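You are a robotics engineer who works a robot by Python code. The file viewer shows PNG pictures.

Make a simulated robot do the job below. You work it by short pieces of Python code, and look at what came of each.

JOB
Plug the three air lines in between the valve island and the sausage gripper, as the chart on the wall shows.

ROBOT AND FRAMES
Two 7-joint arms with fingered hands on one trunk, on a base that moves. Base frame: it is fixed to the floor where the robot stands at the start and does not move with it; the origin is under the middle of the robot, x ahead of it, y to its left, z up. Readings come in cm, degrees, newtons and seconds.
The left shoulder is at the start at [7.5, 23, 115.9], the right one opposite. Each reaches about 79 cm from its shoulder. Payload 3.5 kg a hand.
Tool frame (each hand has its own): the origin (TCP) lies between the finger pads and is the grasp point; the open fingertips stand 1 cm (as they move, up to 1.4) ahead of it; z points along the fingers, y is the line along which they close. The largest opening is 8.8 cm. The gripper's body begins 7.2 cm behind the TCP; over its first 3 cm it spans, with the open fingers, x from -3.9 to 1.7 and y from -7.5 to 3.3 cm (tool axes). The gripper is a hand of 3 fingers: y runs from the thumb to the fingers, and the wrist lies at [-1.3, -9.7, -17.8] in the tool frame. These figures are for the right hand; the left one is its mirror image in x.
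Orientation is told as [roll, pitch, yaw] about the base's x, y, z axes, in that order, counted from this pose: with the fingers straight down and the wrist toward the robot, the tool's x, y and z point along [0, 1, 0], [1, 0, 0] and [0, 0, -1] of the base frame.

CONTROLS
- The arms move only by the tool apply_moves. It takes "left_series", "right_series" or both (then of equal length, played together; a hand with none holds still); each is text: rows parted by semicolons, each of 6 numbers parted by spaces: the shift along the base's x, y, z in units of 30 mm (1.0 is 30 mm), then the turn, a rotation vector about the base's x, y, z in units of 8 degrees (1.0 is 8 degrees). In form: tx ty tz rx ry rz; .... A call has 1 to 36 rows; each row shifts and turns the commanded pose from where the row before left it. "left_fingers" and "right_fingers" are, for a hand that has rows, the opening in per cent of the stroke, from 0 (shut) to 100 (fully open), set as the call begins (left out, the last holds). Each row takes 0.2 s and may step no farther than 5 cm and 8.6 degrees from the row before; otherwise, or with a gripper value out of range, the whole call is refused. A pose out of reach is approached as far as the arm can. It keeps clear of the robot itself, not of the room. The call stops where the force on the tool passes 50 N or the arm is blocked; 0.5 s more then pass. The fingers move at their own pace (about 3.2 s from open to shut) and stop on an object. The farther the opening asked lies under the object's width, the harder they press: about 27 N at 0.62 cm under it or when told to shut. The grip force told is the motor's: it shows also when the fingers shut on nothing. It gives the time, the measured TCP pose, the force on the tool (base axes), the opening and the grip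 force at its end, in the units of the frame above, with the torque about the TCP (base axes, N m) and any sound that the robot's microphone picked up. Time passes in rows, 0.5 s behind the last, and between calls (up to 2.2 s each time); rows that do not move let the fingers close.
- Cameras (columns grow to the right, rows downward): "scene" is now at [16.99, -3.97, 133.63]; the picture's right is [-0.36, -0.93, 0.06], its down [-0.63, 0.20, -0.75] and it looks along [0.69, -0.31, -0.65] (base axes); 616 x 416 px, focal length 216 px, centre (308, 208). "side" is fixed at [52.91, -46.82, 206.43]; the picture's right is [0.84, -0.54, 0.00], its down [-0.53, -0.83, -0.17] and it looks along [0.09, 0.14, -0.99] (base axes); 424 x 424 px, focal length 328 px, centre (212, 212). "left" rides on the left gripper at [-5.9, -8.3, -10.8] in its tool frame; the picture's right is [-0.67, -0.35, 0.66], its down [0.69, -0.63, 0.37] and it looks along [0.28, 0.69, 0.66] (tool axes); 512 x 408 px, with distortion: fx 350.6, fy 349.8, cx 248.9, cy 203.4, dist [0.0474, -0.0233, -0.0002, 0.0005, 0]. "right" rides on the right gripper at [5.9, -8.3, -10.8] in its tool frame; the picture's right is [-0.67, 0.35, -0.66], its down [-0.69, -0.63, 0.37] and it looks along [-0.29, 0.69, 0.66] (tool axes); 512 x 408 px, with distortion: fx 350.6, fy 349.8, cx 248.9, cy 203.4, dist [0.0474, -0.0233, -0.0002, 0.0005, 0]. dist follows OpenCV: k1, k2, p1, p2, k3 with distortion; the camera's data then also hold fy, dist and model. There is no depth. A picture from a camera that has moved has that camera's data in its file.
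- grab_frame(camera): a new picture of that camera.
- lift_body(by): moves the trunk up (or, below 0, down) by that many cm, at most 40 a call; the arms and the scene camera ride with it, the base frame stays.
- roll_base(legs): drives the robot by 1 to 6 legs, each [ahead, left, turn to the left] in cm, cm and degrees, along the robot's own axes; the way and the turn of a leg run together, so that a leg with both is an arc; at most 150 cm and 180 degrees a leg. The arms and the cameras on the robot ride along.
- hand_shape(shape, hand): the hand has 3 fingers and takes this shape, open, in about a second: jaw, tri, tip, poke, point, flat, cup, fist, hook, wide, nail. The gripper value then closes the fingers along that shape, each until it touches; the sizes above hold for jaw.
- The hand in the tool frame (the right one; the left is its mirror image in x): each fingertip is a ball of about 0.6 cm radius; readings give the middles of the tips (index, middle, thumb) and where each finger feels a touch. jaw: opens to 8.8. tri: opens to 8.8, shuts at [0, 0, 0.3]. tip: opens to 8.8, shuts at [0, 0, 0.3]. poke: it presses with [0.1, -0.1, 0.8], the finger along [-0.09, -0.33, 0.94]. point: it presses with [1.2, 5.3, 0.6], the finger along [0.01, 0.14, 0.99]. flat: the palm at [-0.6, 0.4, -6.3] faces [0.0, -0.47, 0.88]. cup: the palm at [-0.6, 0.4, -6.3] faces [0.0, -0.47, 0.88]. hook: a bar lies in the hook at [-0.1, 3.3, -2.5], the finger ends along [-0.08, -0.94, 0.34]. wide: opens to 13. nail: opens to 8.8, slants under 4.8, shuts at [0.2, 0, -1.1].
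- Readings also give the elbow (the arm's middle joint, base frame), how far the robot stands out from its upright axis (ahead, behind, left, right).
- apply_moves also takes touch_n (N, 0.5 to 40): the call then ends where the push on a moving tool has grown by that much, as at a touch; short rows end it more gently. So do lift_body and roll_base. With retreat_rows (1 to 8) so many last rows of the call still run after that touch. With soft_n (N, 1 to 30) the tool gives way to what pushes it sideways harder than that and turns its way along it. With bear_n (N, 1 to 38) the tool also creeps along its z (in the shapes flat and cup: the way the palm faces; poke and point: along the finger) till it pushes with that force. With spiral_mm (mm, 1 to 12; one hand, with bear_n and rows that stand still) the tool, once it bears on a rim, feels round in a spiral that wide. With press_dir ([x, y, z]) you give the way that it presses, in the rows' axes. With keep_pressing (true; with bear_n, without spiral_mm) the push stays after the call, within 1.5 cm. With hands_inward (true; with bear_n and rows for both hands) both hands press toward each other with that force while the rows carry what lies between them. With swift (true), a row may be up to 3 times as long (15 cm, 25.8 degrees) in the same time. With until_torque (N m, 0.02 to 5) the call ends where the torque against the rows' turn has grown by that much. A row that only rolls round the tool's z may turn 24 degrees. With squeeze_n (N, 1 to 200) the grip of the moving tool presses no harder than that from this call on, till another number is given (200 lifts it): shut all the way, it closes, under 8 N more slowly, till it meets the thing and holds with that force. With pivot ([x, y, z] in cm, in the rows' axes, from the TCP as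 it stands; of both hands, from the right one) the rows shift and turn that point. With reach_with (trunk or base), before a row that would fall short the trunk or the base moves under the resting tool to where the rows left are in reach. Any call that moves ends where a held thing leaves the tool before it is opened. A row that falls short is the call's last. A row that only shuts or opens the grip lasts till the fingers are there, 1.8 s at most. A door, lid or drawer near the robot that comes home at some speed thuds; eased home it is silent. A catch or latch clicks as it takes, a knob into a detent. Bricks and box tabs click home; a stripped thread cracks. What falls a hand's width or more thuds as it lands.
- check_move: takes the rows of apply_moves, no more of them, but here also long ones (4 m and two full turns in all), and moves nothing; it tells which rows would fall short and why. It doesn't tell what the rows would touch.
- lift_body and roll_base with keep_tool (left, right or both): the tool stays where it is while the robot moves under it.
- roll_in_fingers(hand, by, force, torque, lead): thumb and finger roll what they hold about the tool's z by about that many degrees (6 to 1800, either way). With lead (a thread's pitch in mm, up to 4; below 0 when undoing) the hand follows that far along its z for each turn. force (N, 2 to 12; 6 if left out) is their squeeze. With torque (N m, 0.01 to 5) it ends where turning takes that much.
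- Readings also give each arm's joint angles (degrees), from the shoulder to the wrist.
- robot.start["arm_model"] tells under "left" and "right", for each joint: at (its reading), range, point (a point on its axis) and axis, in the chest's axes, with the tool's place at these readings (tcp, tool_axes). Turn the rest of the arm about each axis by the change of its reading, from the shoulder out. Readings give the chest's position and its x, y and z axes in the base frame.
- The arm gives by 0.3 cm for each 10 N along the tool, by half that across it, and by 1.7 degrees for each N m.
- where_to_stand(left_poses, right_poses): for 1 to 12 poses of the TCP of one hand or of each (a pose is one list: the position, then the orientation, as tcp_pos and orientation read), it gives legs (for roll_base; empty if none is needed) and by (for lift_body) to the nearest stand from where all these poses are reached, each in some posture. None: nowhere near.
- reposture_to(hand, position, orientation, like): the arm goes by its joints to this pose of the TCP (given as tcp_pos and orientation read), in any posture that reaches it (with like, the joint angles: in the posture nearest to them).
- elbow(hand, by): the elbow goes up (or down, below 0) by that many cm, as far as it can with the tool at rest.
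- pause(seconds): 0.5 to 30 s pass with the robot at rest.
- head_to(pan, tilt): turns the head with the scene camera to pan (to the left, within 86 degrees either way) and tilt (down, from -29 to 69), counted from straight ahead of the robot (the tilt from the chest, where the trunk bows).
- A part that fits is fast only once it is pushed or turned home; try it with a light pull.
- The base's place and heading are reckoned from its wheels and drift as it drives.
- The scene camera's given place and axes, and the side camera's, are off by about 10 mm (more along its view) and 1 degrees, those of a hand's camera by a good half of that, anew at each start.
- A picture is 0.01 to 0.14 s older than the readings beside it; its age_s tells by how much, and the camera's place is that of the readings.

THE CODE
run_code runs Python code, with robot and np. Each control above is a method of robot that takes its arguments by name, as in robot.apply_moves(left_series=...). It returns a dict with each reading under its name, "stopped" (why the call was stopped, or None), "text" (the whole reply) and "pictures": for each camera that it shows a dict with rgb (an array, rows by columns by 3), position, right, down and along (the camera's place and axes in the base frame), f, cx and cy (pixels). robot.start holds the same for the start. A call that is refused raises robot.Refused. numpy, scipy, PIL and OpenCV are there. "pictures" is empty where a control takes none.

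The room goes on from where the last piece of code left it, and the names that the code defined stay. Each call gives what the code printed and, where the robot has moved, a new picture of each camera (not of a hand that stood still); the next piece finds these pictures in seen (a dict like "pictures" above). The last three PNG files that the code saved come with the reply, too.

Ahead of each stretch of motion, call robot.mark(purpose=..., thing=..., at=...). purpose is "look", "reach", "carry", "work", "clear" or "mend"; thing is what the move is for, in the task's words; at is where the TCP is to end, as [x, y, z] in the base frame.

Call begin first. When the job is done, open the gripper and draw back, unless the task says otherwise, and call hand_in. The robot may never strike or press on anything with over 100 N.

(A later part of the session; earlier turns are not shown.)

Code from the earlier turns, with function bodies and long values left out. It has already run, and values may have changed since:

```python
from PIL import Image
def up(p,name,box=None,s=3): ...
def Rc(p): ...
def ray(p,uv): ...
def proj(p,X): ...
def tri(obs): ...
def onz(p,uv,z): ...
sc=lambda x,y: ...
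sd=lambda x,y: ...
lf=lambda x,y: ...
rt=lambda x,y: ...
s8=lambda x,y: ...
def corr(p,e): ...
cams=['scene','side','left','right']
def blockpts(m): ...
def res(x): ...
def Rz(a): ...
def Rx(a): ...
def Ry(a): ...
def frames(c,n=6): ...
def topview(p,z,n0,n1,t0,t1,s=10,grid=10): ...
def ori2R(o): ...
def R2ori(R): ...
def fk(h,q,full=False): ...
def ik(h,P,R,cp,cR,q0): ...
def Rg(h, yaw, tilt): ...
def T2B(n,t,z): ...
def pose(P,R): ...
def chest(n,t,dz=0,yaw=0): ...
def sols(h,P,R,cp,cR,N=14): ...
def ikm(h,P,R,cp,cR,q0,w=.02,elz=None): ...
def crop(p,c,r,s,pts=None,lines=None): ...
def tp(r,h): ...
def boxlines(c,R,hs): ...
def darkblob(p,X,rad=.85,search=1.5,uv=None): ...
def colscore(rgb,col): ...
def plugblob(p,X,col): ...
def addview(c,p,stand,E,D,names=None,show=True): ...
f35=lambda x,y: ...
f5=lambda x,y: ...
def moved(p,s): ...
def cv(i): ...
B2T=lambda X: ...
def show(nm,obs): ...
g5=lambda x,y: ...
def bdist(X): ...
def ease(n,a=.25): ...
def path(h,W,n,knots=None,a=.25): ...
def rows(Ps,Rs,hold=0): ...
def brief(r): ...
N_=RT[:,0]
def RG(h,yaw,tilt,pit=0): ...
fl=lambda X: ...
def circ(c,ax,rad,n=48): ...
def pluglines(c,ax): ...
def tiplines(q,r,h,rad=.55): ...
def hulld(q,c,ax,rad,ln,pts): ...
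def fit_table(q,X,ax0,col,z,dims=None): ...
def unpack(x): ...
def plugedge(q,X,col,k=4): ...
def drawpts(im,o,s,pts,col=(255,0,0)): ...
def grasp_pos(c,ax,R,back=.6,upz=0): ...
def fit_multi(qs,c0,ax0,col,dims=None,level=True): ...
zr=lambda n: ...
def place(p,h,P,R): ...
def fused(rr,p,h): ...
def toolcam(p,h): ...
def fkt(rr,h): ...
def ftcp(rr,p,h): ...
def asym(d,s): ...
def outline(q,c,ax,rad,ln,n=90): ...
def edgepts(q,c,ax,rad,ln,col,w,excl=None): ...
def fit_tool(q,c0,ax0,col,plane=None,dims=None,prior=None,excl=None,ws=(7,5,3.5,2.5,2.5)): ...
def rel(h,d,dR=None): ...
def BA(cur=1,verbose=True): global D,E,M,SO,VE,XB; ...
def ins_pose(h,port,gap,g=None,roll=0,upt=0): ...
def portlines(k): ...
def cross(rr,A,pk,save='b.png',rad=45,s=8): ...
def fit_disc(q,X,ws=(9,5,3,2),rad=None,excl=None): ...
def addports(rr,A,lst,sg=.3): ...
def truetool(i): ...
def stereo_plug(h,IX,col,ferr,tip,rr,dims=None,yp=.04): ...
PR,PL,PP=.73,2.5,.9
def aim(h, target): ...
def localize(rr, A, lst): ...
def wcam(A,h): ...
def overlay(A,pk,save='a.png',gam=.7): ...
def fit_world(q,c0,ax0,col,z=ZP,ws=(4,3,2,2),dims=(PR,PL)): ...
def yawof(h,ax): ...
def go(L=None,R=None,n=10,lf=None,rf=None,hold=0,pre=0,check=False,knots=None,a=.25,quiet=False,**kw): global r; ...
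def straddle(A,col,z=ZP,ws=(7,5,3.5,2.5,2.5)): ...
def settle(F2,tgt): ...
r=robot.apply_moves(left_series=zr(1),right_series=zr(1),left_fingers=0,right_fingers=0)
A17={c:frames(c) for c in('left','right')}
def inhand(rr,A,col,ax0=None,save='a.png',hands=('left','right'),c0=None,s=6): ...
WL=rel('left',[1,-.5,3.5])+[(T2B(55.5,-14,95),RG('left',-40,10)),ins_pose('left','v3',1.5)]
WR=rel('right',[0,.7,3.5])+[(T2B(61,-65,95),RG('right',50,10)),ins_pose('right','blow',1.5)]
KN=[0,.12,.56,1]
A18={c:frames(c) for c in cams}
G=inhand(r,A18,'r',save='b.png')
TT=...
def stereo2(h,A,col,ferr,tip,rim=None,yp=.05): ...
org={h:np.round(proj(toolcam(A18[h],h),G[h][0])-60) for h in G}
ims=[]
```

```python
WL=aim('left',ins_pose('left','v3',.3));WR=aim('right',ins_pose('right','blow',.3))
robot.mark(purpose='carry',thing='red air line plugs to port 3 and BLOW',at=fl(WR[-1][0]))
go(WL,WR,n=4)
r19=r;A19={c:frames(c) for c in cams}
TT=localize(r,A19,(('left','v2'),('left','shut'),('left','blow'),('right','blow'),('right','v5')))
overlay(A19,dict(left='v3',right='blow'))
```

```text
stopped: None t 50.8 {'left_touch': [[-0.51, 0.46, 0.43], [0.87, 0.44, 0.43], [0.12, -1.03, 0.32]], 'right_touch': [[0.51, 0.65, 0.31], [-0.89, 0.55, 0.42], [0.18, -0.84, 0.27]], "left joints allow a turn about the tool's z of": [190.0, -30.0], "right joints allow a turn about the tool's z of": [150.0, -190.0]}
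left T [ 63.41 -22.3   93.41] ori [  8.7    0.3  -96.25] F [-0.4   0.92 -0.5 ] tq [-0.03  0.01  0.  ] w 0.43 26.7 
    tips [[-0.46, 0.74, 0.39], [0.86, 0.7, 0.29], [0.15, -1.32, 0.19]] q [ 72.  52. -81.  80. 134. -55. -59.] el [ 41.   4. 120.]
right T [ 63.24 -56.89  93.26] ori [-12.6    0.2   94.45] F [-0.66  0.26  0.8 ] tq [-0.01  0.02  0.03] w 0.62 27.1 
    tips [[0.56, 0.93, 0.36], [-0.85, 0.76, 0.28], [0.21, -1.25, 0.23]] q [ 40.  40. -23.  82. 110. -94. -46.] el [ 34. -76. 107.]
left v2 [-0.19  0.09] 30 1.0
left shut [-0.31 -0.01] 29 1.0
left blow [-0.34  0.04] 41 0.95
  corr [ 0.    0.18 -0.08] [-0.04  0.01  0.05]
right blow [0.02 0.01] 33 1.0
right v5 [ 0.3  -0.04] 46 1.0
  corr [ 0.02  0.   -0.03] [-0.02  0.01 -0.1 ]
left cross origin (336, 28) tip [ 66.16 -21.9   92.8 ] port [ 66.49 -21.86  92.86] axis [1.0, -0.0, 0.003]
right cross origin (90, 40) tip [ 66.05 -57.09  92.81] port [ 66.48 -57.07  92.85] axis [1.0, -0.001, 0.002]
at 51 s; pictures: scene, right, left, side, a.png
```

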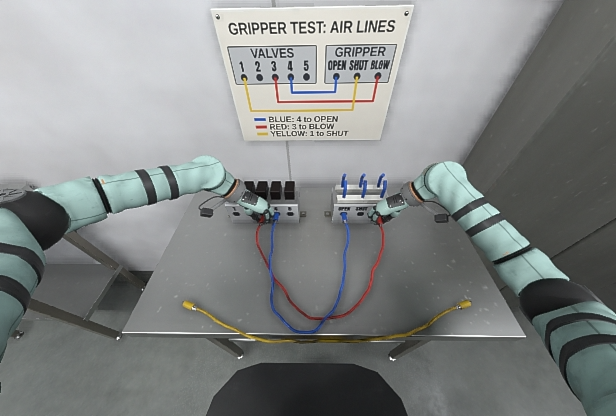

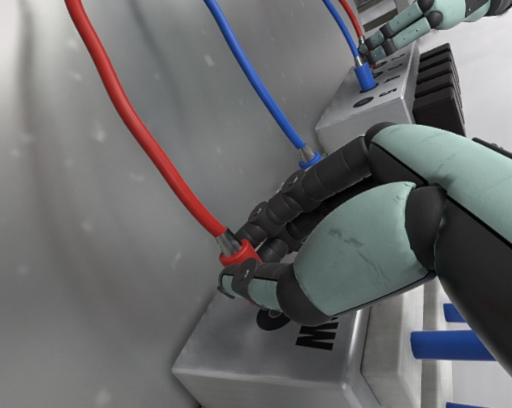

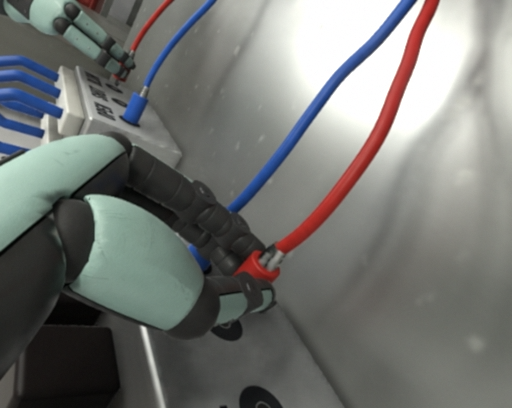

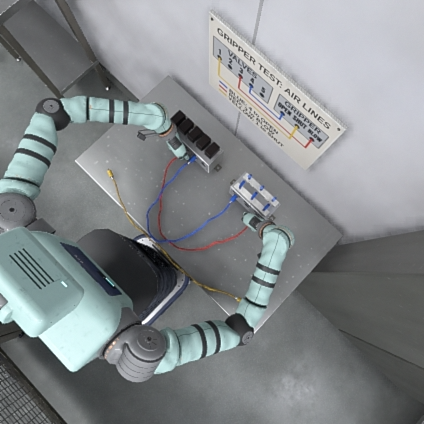

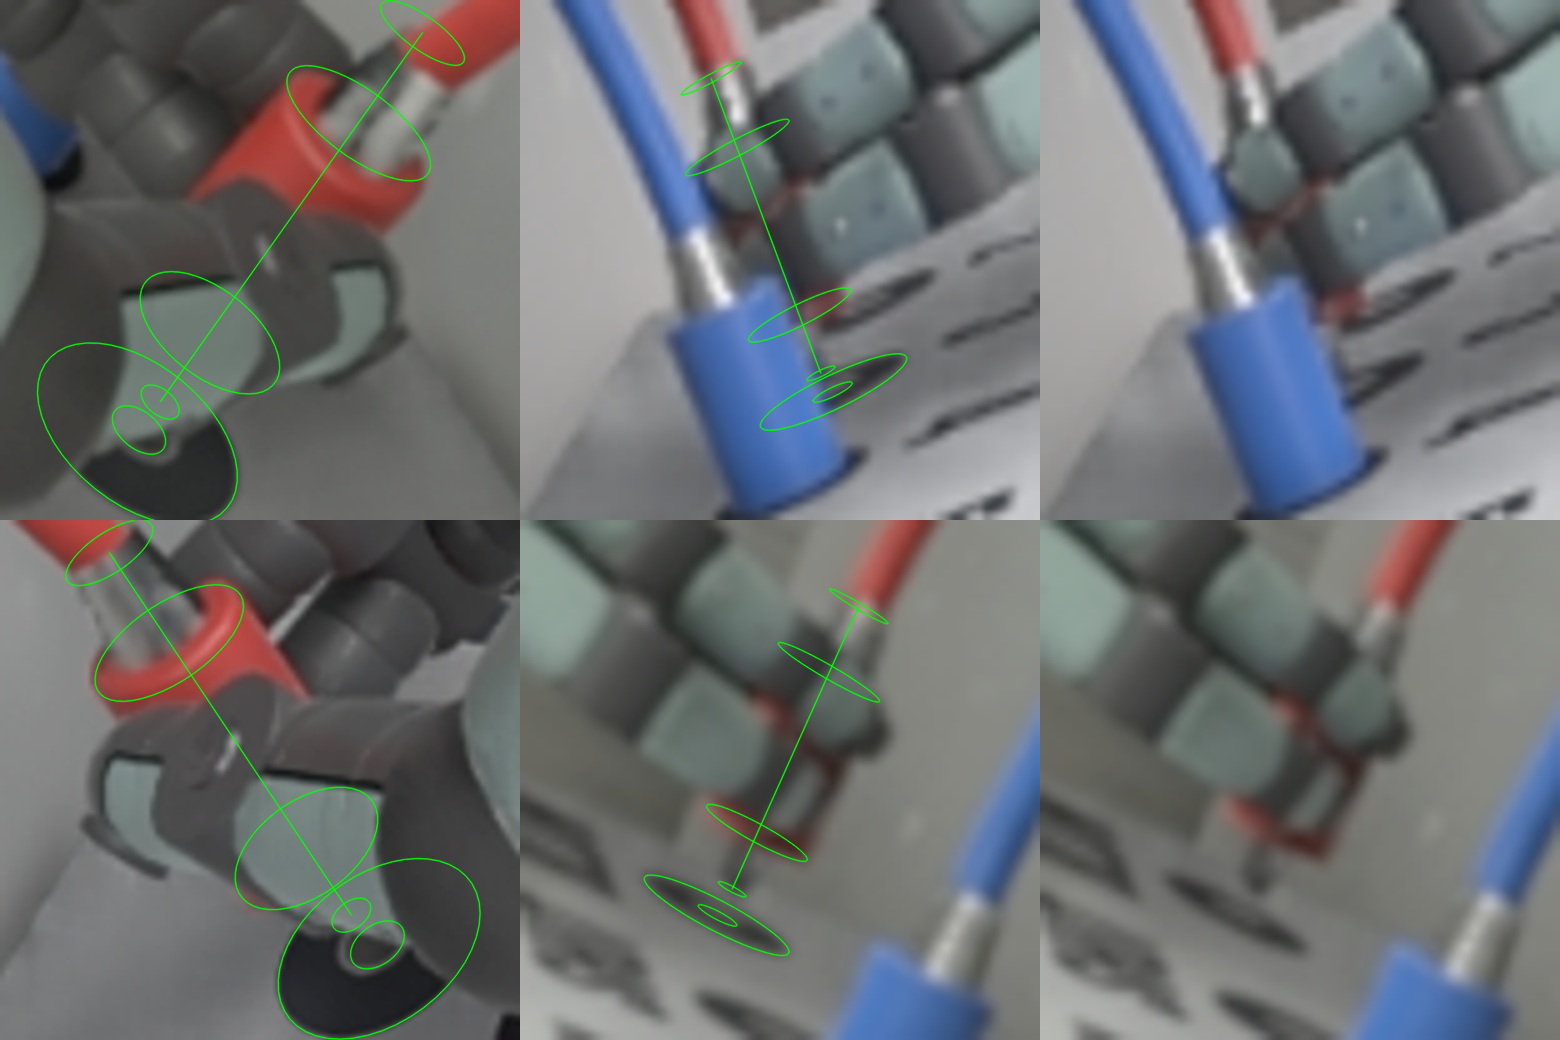

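```python
g=inhand(r,A19,'r',hands=('left',),save='b.png');G['left']=g['left']
G['left']=stereo2('left',A19,'r',np.array([336+203/8.125,28+68/8.125]),np.array([336+287/8.125,28+355/8.125]))
G['right']=stereo2('right',A19,'r',np.array([90+343/8.125,40+84/8.125]),np.array([90+219/8.125,40+357/8.125]),org['right']+np.array([378,562])/6)
overlay(A19,dict(left='v3',right='blow'))
ims=[]
for h in G:
    q=toolcam(A19[h],h);q['rgb']=(255*(q['rgb']/255.)**.6).astype(np.uint8);ims.append(crop(q,proj(q,G[h][0]),48,8,None,pluglines(*G[h]))[0])
Image.fromarray(np.hstack(ims)).save('b.png')
```

```text
left c [ 0.57 -0.22  0.57] ax [0.994, 0.012, 0.11] good 1.0 26 tip [ 2.7  -0.2   0.81]
left c [ 0.57 -0.17  0.63] ax [0.982, 0.07, 0.177] rad 0.73 good 1.0 27 [ 0.56  0.04  0.15 -0.05  0.2 ] tip [ 2.68 -0.02  1.02]
right c [-0.51 -0.09  0.61] ax [-0.973, -0.085, 0.214] rad 0.74 good 0.87 23 [-0.68  0.    0.11  0.08 -0.    0.46] tip [-2.6  -0.27  1.07]
left cross origin (336, 29) tip [ 66.2  -22.35  92.79] port [ 66.49 -21.86  92.86] axis [0.984, -0.177, -0.025]
right cross origin (90, 40) tip [ 66.06 -57.09  92.8 ] port [ 66.48 -57.07  92.85] axis [1.0, -0.009, 0.005]
at 51 s; pictures: a.png, b.png
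```

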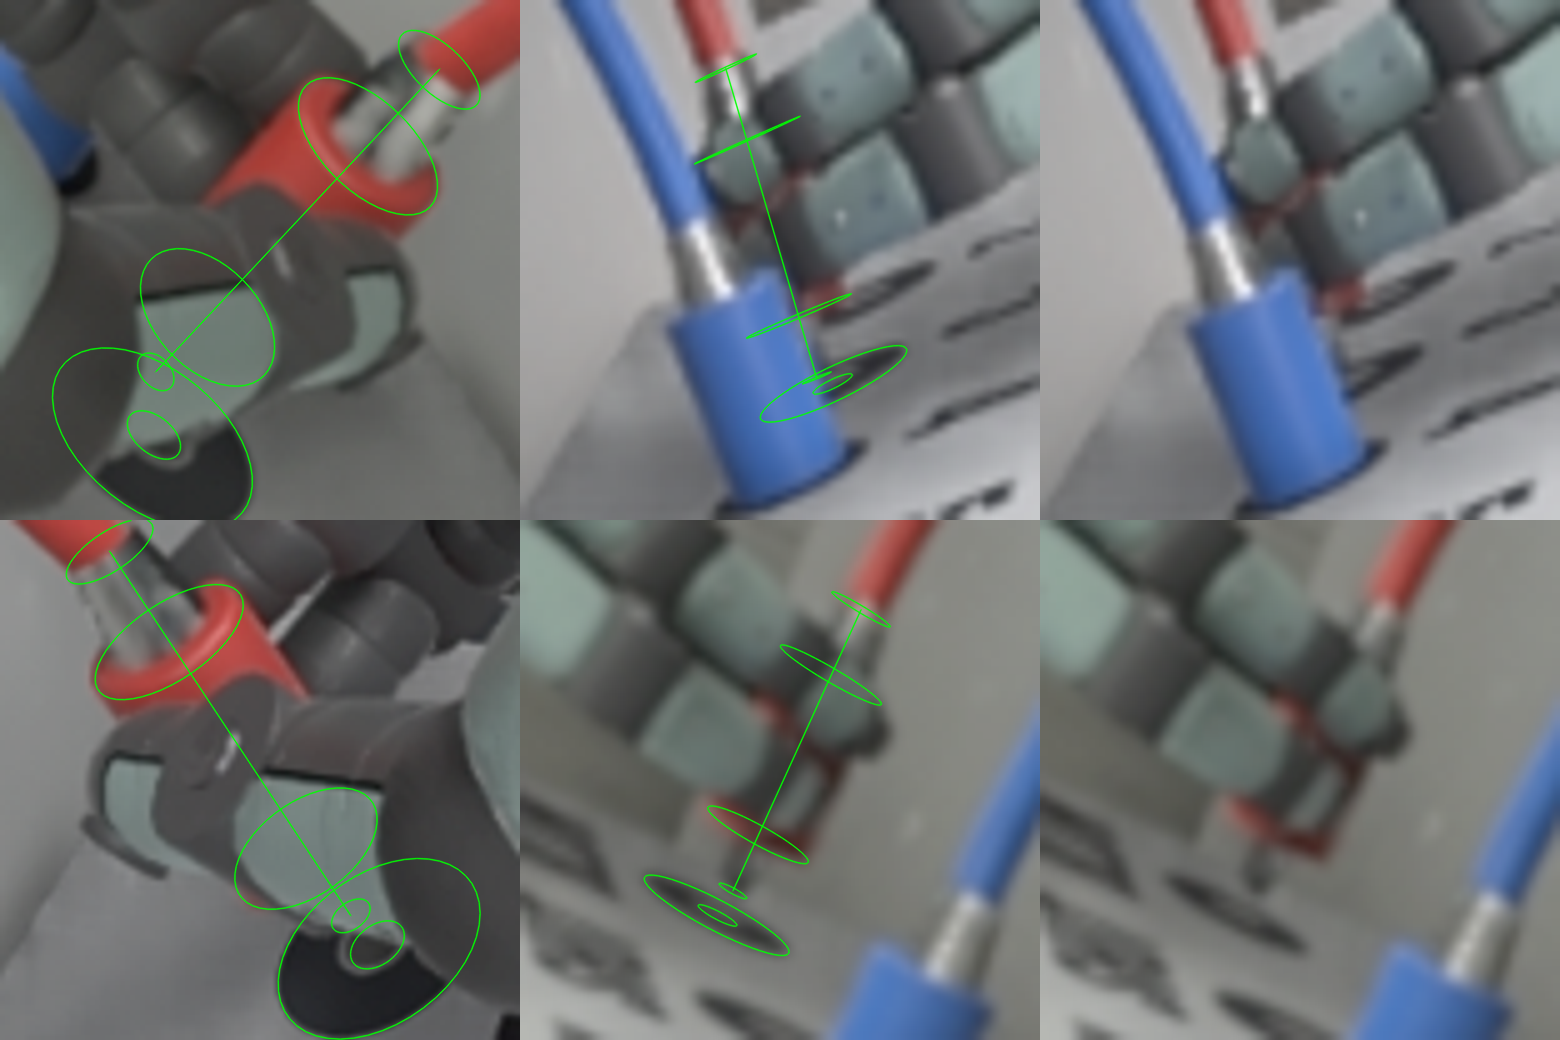

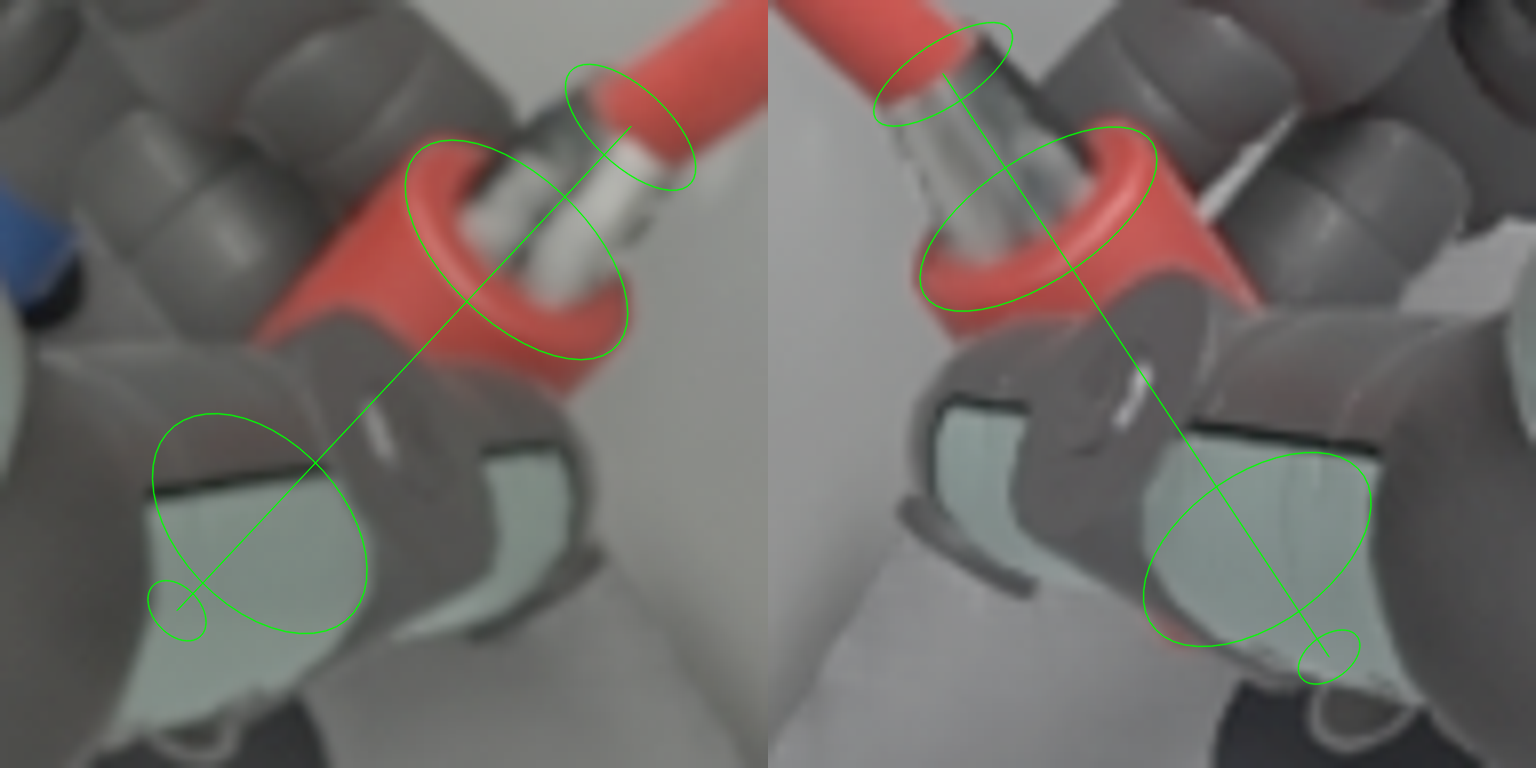

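```python
robot.mark(purpose='work',thing='red air line plug into port BLOW',at=fl(rel('right',[1.35,0,0])[0][0]))
go(None,rel('right',[0,-.05,.04]),n=2,hold=8,bear_n=16,press_dir=fl(N_))
r20=r;A20={c:frames(c) for c in('left','right')}
TT=localize(r,A20,(('left','v2'),('left','shut'),('right','v5')))
overlay(A20,dict(left='v3',right='blow'))
```

```text
stopped: None t 53.3 {'left_mean force': [0.03, -0.08, -0.28], 'left_touch': [[-0.48, 0.34, 0.39], [0.75, 0.52, 0.35], [0.02, -0.91, 0.31]], 'right_mean force': [-8.52, 0.02, -0.26], 'right_touch': [[0.46, 0.69, 0.28], [-0.84, 0.51, 0.36], [0.18, -0.79, 0.15]], "right joints allow a turn about the tool's z of": [160.0, -190.0]}
left T [ 63.27 -22.12  93.54] ori [  8.7    0.1  -96.25] F [ 0.46 -0.21 -0.4 ] tq [ 0.02 -0.    0.01] w 0.47 27.7 
    tips [[-0.42, 0.62, 0.39], [0.77, 0.75, 0.22], [0.15, -1.32, 0.19]] q [ 72.  52. -81.  79. 135. -56. -60.] el [ 41.   4. 120.]
right T [ 64.52 -56.97  93.45] ori [-12.5    0.1   94.45] F [-9.41  1.94  0.8 ] tq [0. 0. 0.] w 0.62 26.8 
    tips [[0.56, 0.93, 0.36], [-0.85, 0.76, 0.28], [0.29, -1.17, 0.19]] q [ 42.  39. -23.  78. 110. -95. -48.] el [ 36. -75. 107.]
left v2 [-0.17  0.08] 31 1.0
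left shut [-0.46  0.02] 24 1.0
  corr [ 0.02  0.15 -0.09] [0.01 0.02 0.09]
right v5 [ 0.46 -0.04] 36 1.0
  corr [ 0.05 -0.02 -0.04] [-0.06  0.   -0.09]
left cross origin (332, 18) tip [ 66.16 -22.28  92.82] port [ 66.49 -21.86  92.86] axis [0.984, -0.176, -0.025]
right cross origin (86, 49) tip [ 67.28 -57.04  92.86] port [ 66.48 -57.07  92.85] axis [1.0, -0.009, 0.003]
at 53 s; pictures: scene, right, side, a.png
```

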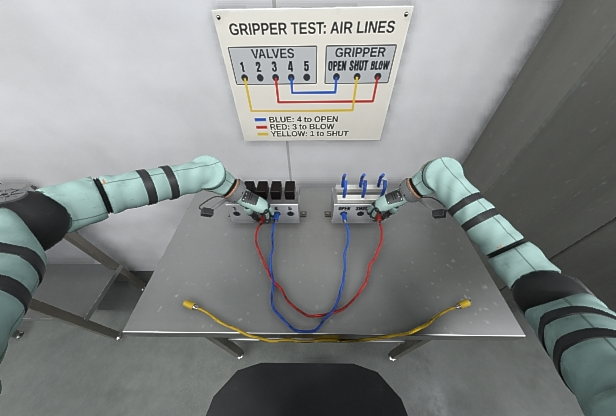

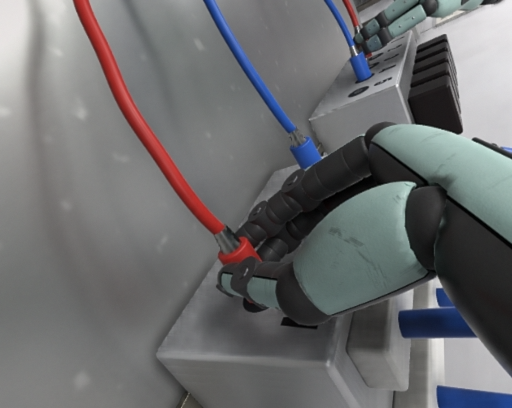

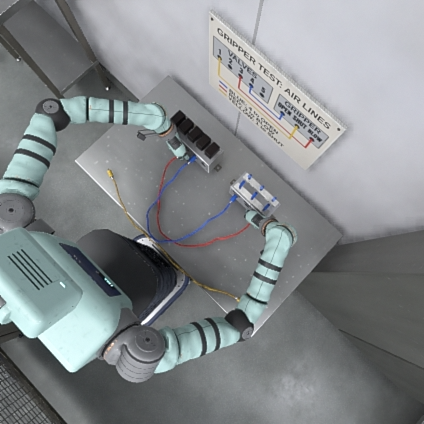

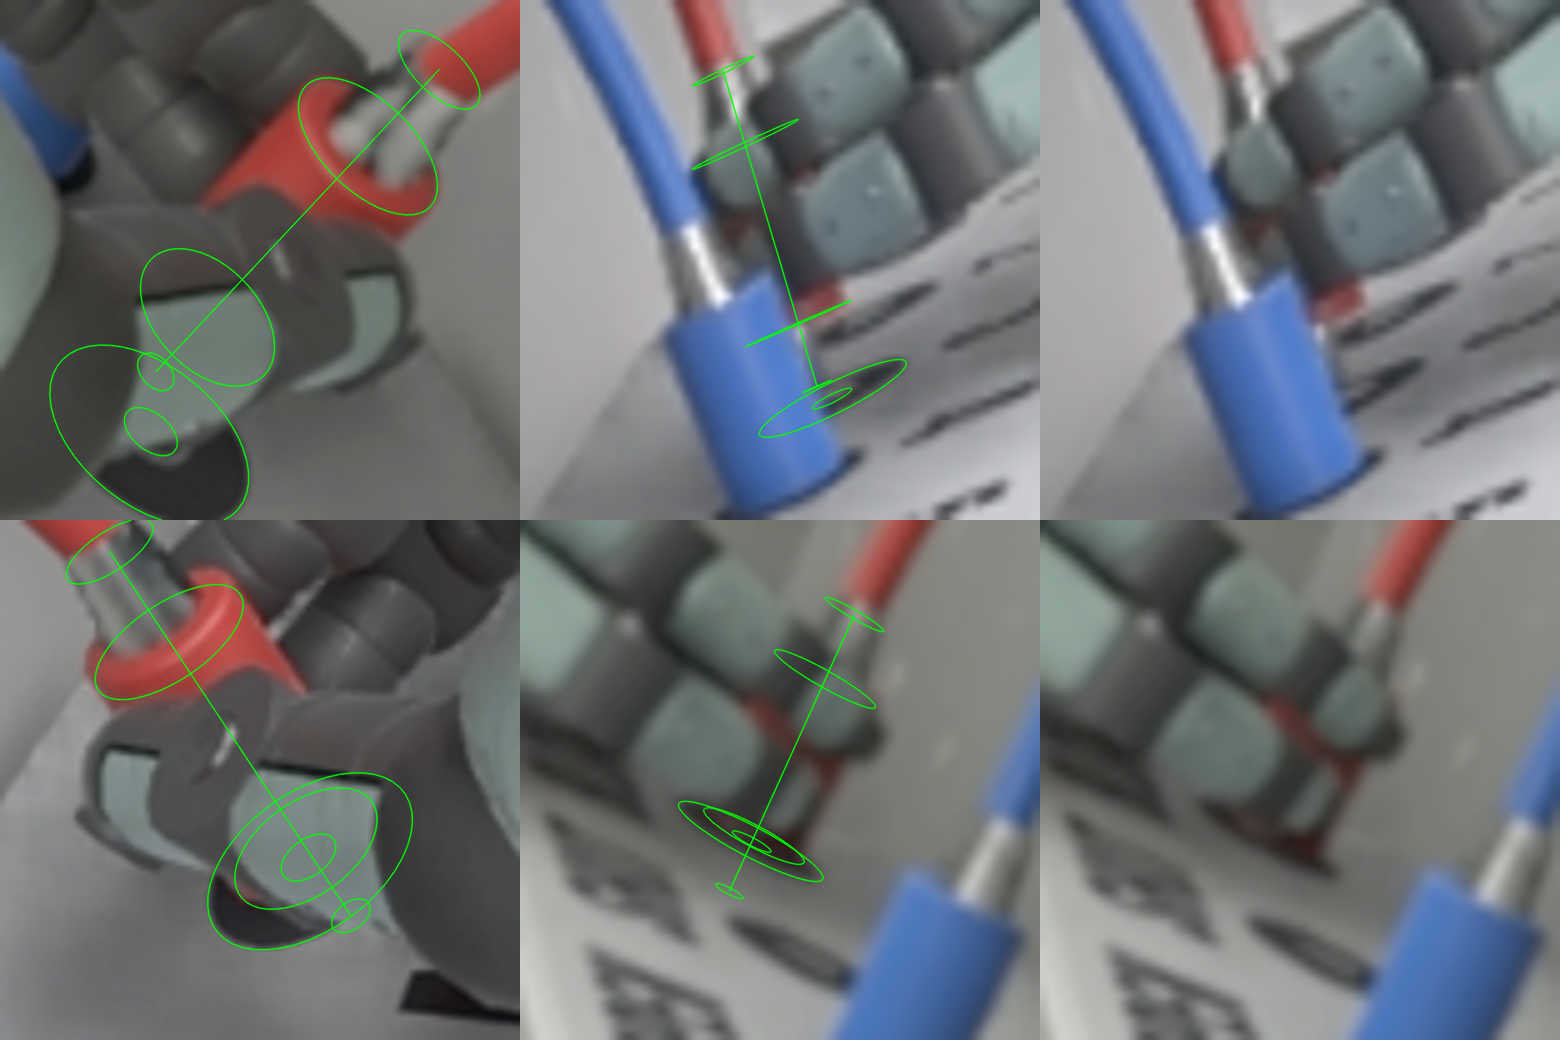

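```python
G['left']=stereo2('left',A20,'r',np.array([332+208/8.125,18+66/8.125]),np.array([332+285/8.125,18+365/8.125]))
WL=aim('left',ins_pose('left','v3',.25))
robot.mark(purpose='carry',thing='red air line plug to port 3',at=fl(WL[-1][0]))
go(WL,None,n=4)
r21=r;A21={c:frames(c) for c in('left','right')}
TT=localize(r,A21,(('left','v2'),('left','shut'),('right','v5')))
overlay(A21,dict(left='v3',right='blow'))
```

```text
left c [ 0.56 -0.16  0.63] ax [0.973, 0.115, 0.201] rad 0.731 good 1.0 27 [ 0.92  0.06  0.07 -0.07  0.09] tip [2.66 0.09 1.06]
stopped: None t 55.0 {'left_touch': [[-0.46, 0.39, 0.45], [0.8, 0.38, 0.38], [0.03, -1.06, 0.27]], 'right_touch': [[0.52, 0.58, 0.36], [-0.83, 0.51, 0.43], [0.23, -0.88, 0.2]], "left joints allow a turn about the tool's z of": [210.0, -10.0]}
left T [ 63.41 -22.29  93.19] ori [ 11.4   -0.3  -83.85] F [-0.33 -0.54 -0.2 ] tq [ 0.01 -0.02  0.01] w 0.47 27.4 
    tips [[-0.52, 0.6, 0.4], [0.83, 0.75, 0.33], [-0.02, -1.41, 0.16]] q [ 74.  55. -86.  88. 120. -40. -44.] el [ 40.   5. 122.]
right T [ 64.51 -57.01  93.46] ori [-12.5    0.2   94.45] F [-8.63  2.17  0.7 ] tq [0. 0. 0.] w 0.62 27.2 
    tips [[0.56, 0.93, 0.36], [-0.85, 0.76, 0.28], [0.19, -1.23, 0.23]] q [ 42.  39. -23.  78. 110. -95. -48.] el [ 36. -75. 107.]
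left v2 [-0.17  0.01] 33 1.0
left shut [-0.4  -0.04] 27 1.0
  corr [ 0.04  0.15 -0.03] [-0.01  0.01  0.07]
right v5 [ 0.43 -0.06] 38 1.0
  corr [ 0.05 -0.02 -0.02] [-0.04  0.   -0.09]
left cross origin (332, 19) tip [ 66.25 -21.93  92.76] port [ 66.49 -21.86  92.86] axis [1.0, -0.007, -0.004]
right cross origin (114, -12) tip [ 67.27 -57.1   92.88] port [ 66.48 -57.07  92.85] axis [1.0, -0.009, 0.003]
at 55 s; pictures: scene, left, side, a.png
```

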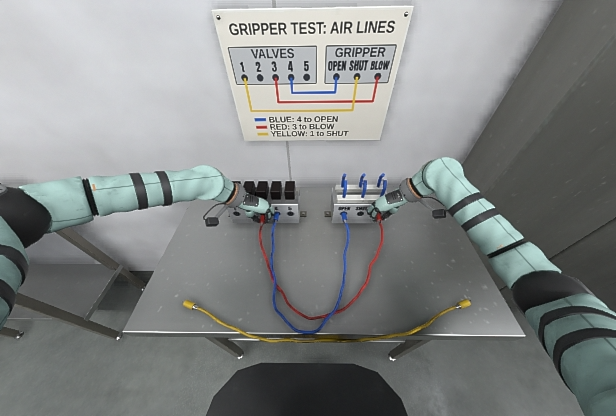

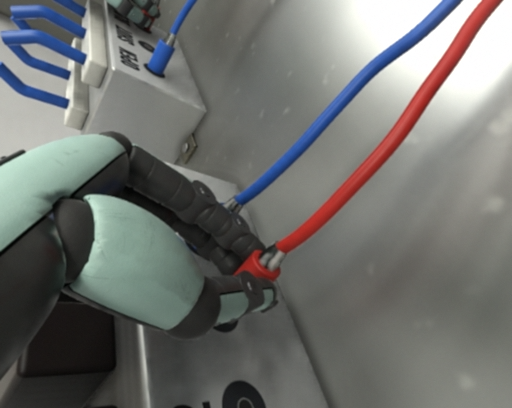

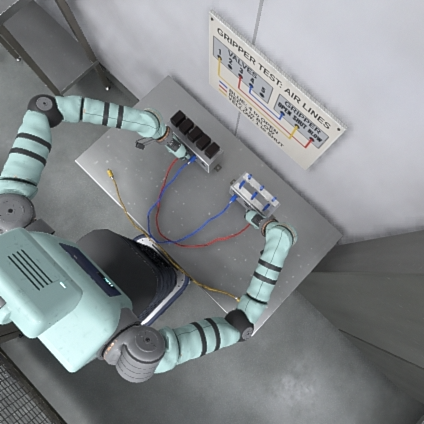

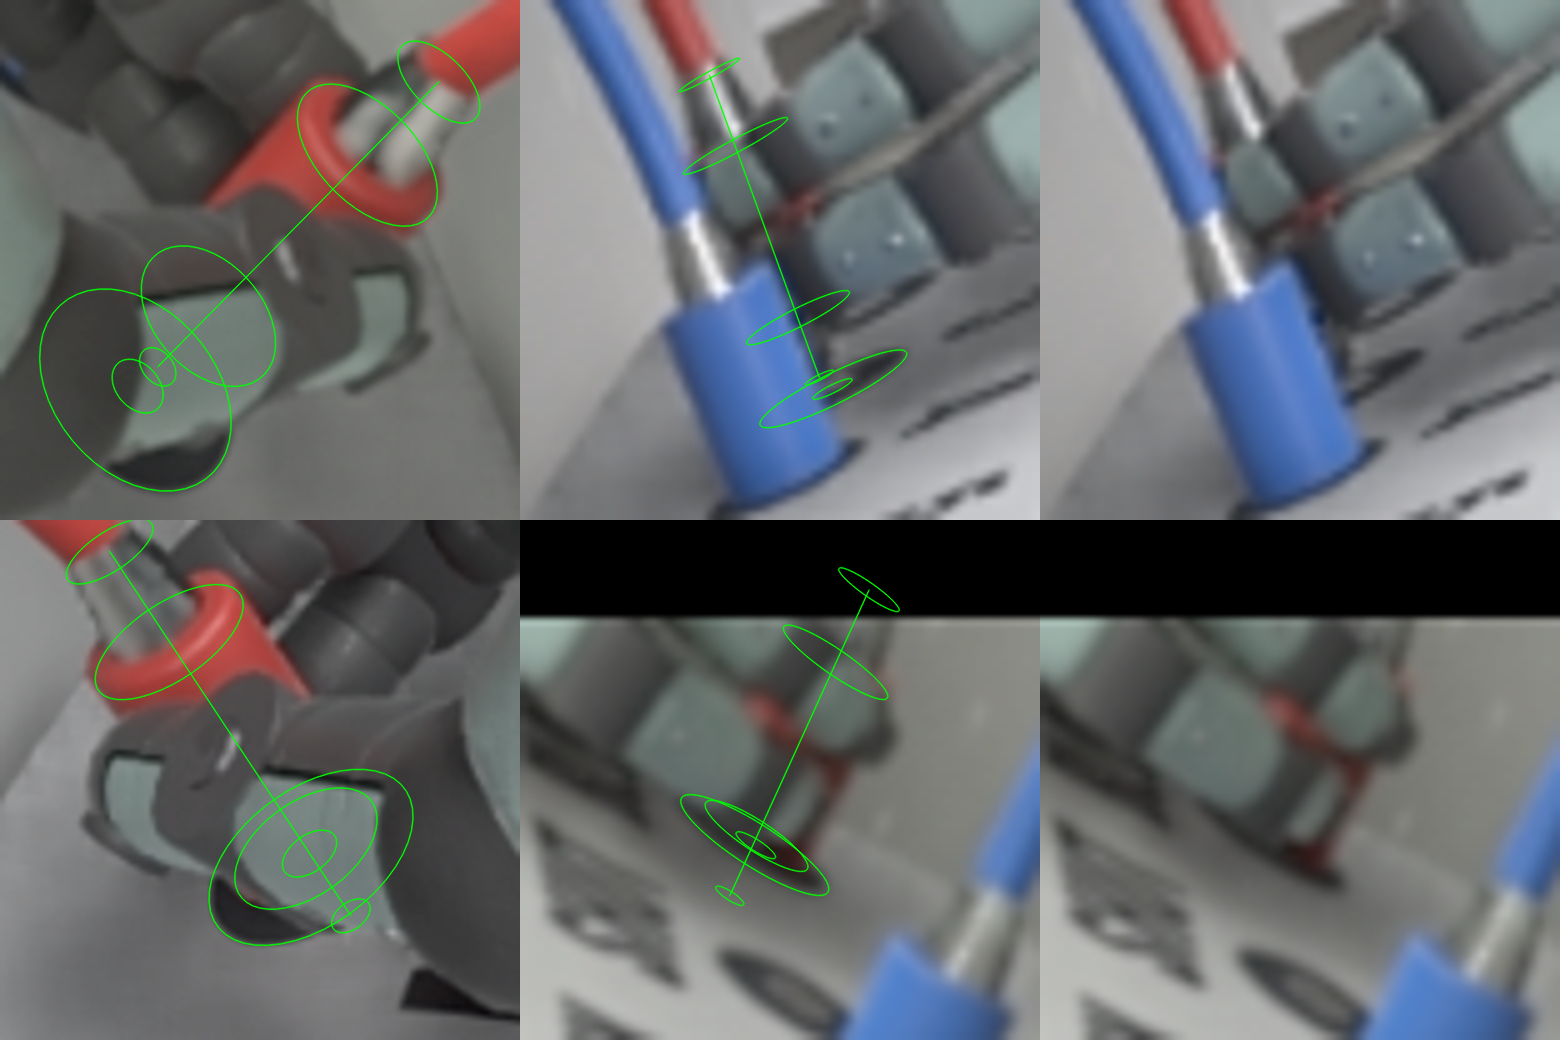

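```python
robot.mark(purpose='work',thing='red air line plugs into port 3 and BLOW',at=fl(rel('left',[1.2,0,0])[0][0]))
go(rel('left',[0,.1,.08]),rel('right',[0,0,0]),n=1,hold=12,bear_n=18,press_dir=fl(N_))
r22=r;A22={c:frames(c) for c in('left','right')}
TT=localize(r,A22,(('left','v2'),('left','shut'),('right','v5')))
overlay(A22,dict(left='v3',right='blow'))
```

```text
stopped: None t 58.1 {'left_mean force': [-10.48, -5.96, 0.11], 'left_touch': [[-0.59, 0.44, 0.34], [0.95, 0.46, 0.4], [-0.24, -1.07, 0.29]], 'right_mean force': [-13.63, -1.19, -1.47], 'right_touch': [[0.48, 0.61, 0.4], [-0.78, 0.5, 0.35], [0.18, -0.82, 0.17]], "left joints allow a turn about the tool's z of": [200.0, -10.0], "right joints allow a turn about the tool's z of": [170.0, -180.0], 'heard': 'snap'}
left T [ 64.47 -22.46  93.56] ori [ 11.5   -0.4  -83.85] F [-16.33  -4.22   1.1 ] tq [ 0.01  0.01 -0.04] w 0.45 27.2 
    tips [[-0.58, 0.7, 0.36], [0.84, 0.76, 0.27], [-0.26, -1.3, 0.21]] q [ 74.  53. -84.  83. 123. -42. -47.] el [ 41.   4. 121.]
right T [ 64.58 -57.06  93.44] ori [-12.6    0.1   94.45] F [-16.33   0.51  -2.5 ] tq [0.01 0.04 0.03] w 0.62 27.1 
    tips [[0.56, 0.93, 0.36], [-0.85, 0.76, 0.28], [0.19, -1.23, 0.23]] q [ 43.  38. -24.  75. 110. -95. -49.] el [ 36. -75. 108.]
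left v2 [-0.1   0.04] 27 1.0
left shut [-0.43 -0.04] 28 0.96
  corr [ 0.03  0.09 -0.05] [0.   0.01 0.11]
right v5 [ 0.5  -0.05] 33 0.97
  corr [ 0.06 -0.03 -0.04] [-0.06  0.   -0.1 ]
left cross origin (335, 26) tip [ 67.3  -22.1   93.02] port [ 66.49 -21.86  92.86] axis [1.0, -0.004, -0.001]
right cross origin (121, -18) tip [ 67.49 -57.07  92.9 ] port [ 66.48 -57.07  92.85] axis [1.0, -0.009, 0.004]
at 58 s; pictures: scene, left, side, a.png
```

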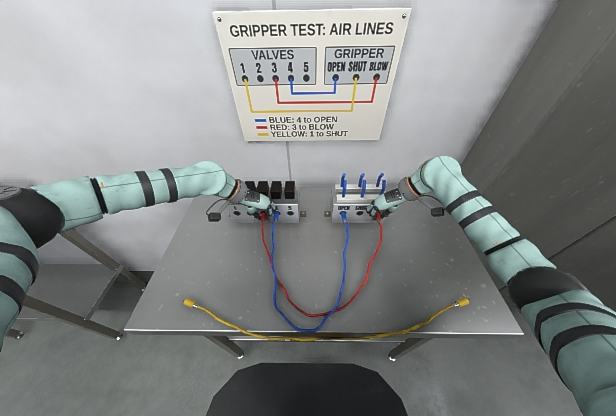

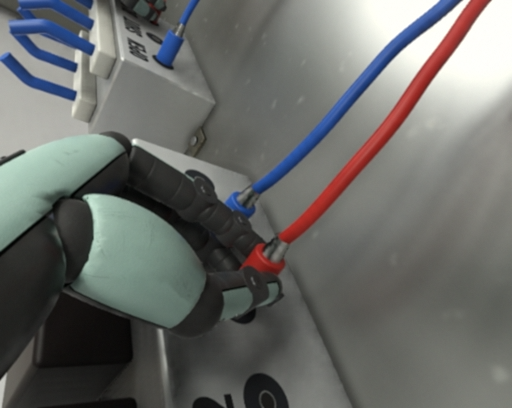

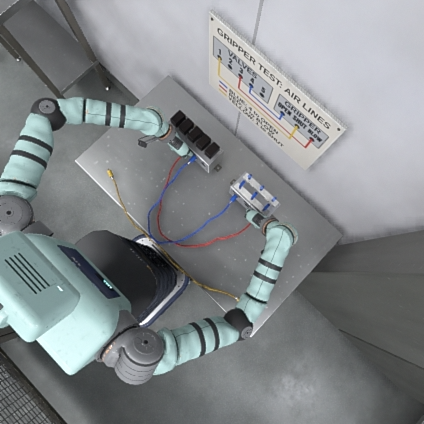

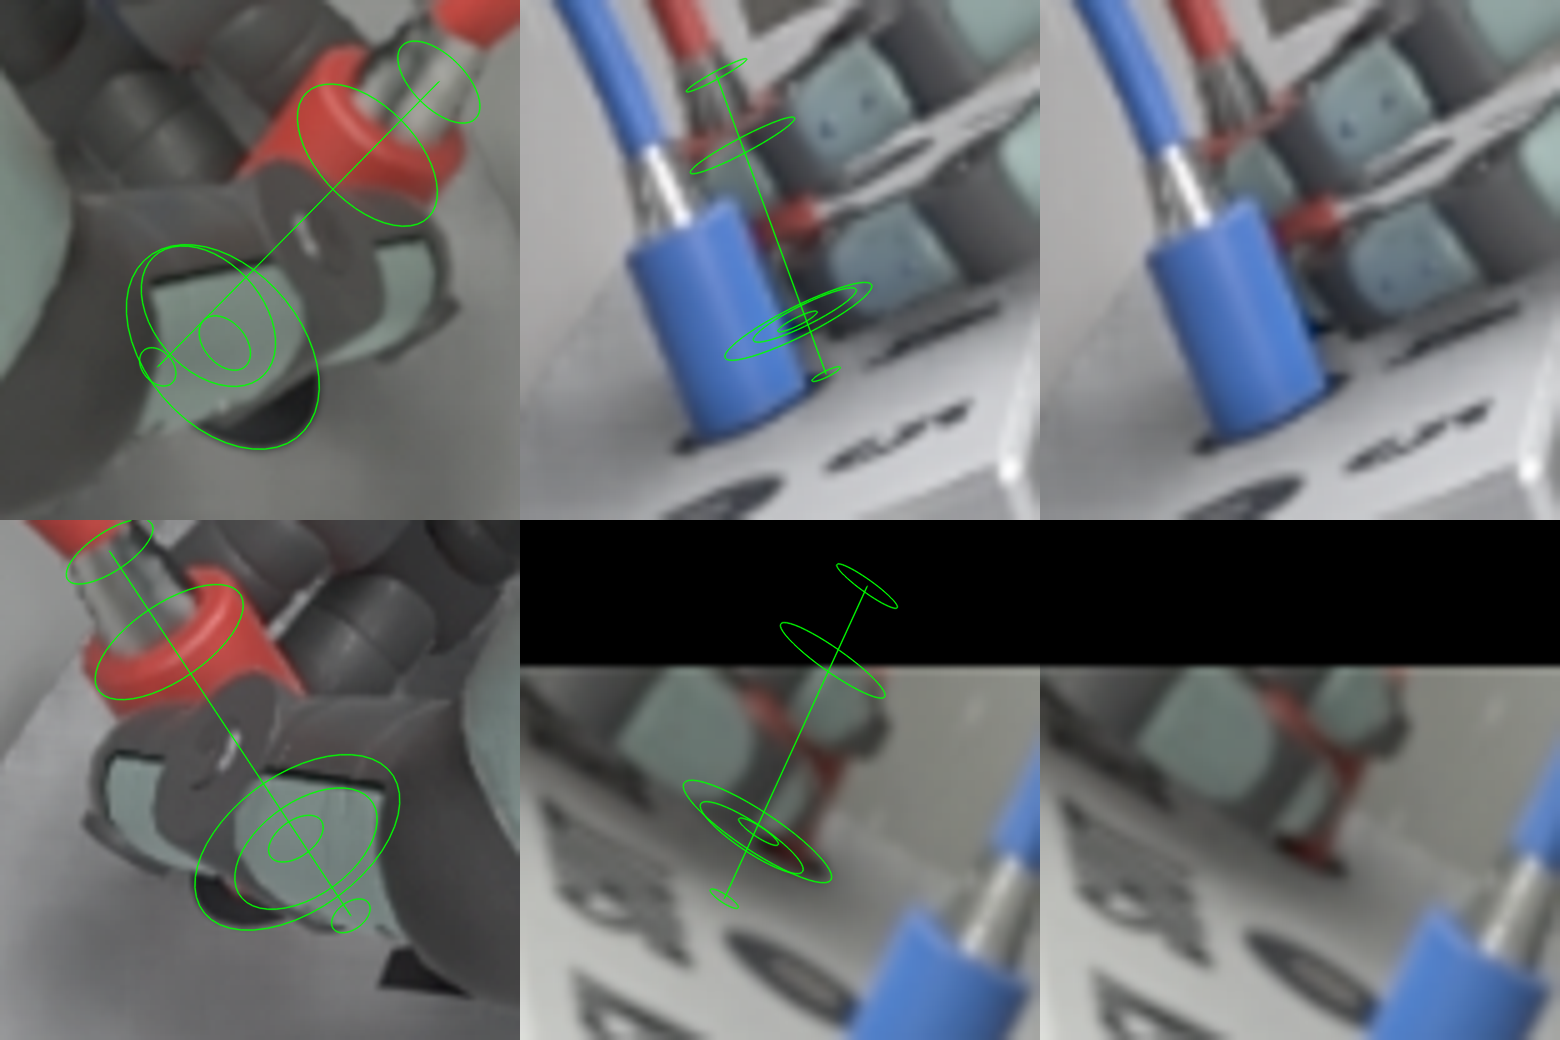

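```python
g=inhand(r,A22,'r',hands=('left',),save='b.png',c0=dict(left=np.array([.25,-.25,.6])));G['left']=g['left']
G['left']=stereo2('left',A22,'r',np.array([335+176/8.125,26+50/8.125]),None)
overlay(A22,dict(left='v3'))
q=toolcam(A22['left'],'left');q['rgb']=(255*(q['rgb']/255.)**.6).astype(np.uint8);P,R=TT['left']
seat=lambda k:(D[k]-N_*PL/2,N_)
qw=wcam(A22,'left');qw['rgb']=q['rgb'];qr=wcam(A22,'right')
Image.fromarray(np.hstack([crop(q,proj(q,G['left'][0]),48,8,None,pluglines(*G['left']))[0],crop(qw,proj(qw,D['v3'])+[15,-40],77,768/154,None,pluglines(*seat('v3'))+pluglines(*seat('v4')))[0]])).save('b.png')
Image.fromarray(crop(qr,proj(qr,D['v3']-N_),50,10,None,pluglines(*seat('v3'))+pluglines(*seat('v4')))[0]).save('c.png')
```

```text
left c [ 0.14 -0.23  0.56] ax [0.977, -0.006, 0.215] good 0.92 26 tip [ 2.24 -0.24  1.02]
left c [ 0.19 -0.14  0.66] ax [0.975, 0.008, 0.22] rad 0.734 good 0.93 27 [ 0.06 -0.01  0.14] tip [ 2.28 -0.12  1.13]
left cross origin (333, 23) tip [ 66.93 -21.93  92.87] port [ 66.49 -21.86  92.86] axis [0.994, 0.103, -0.02]
at 58 s; pictures: a.png, b.png, c.png
```

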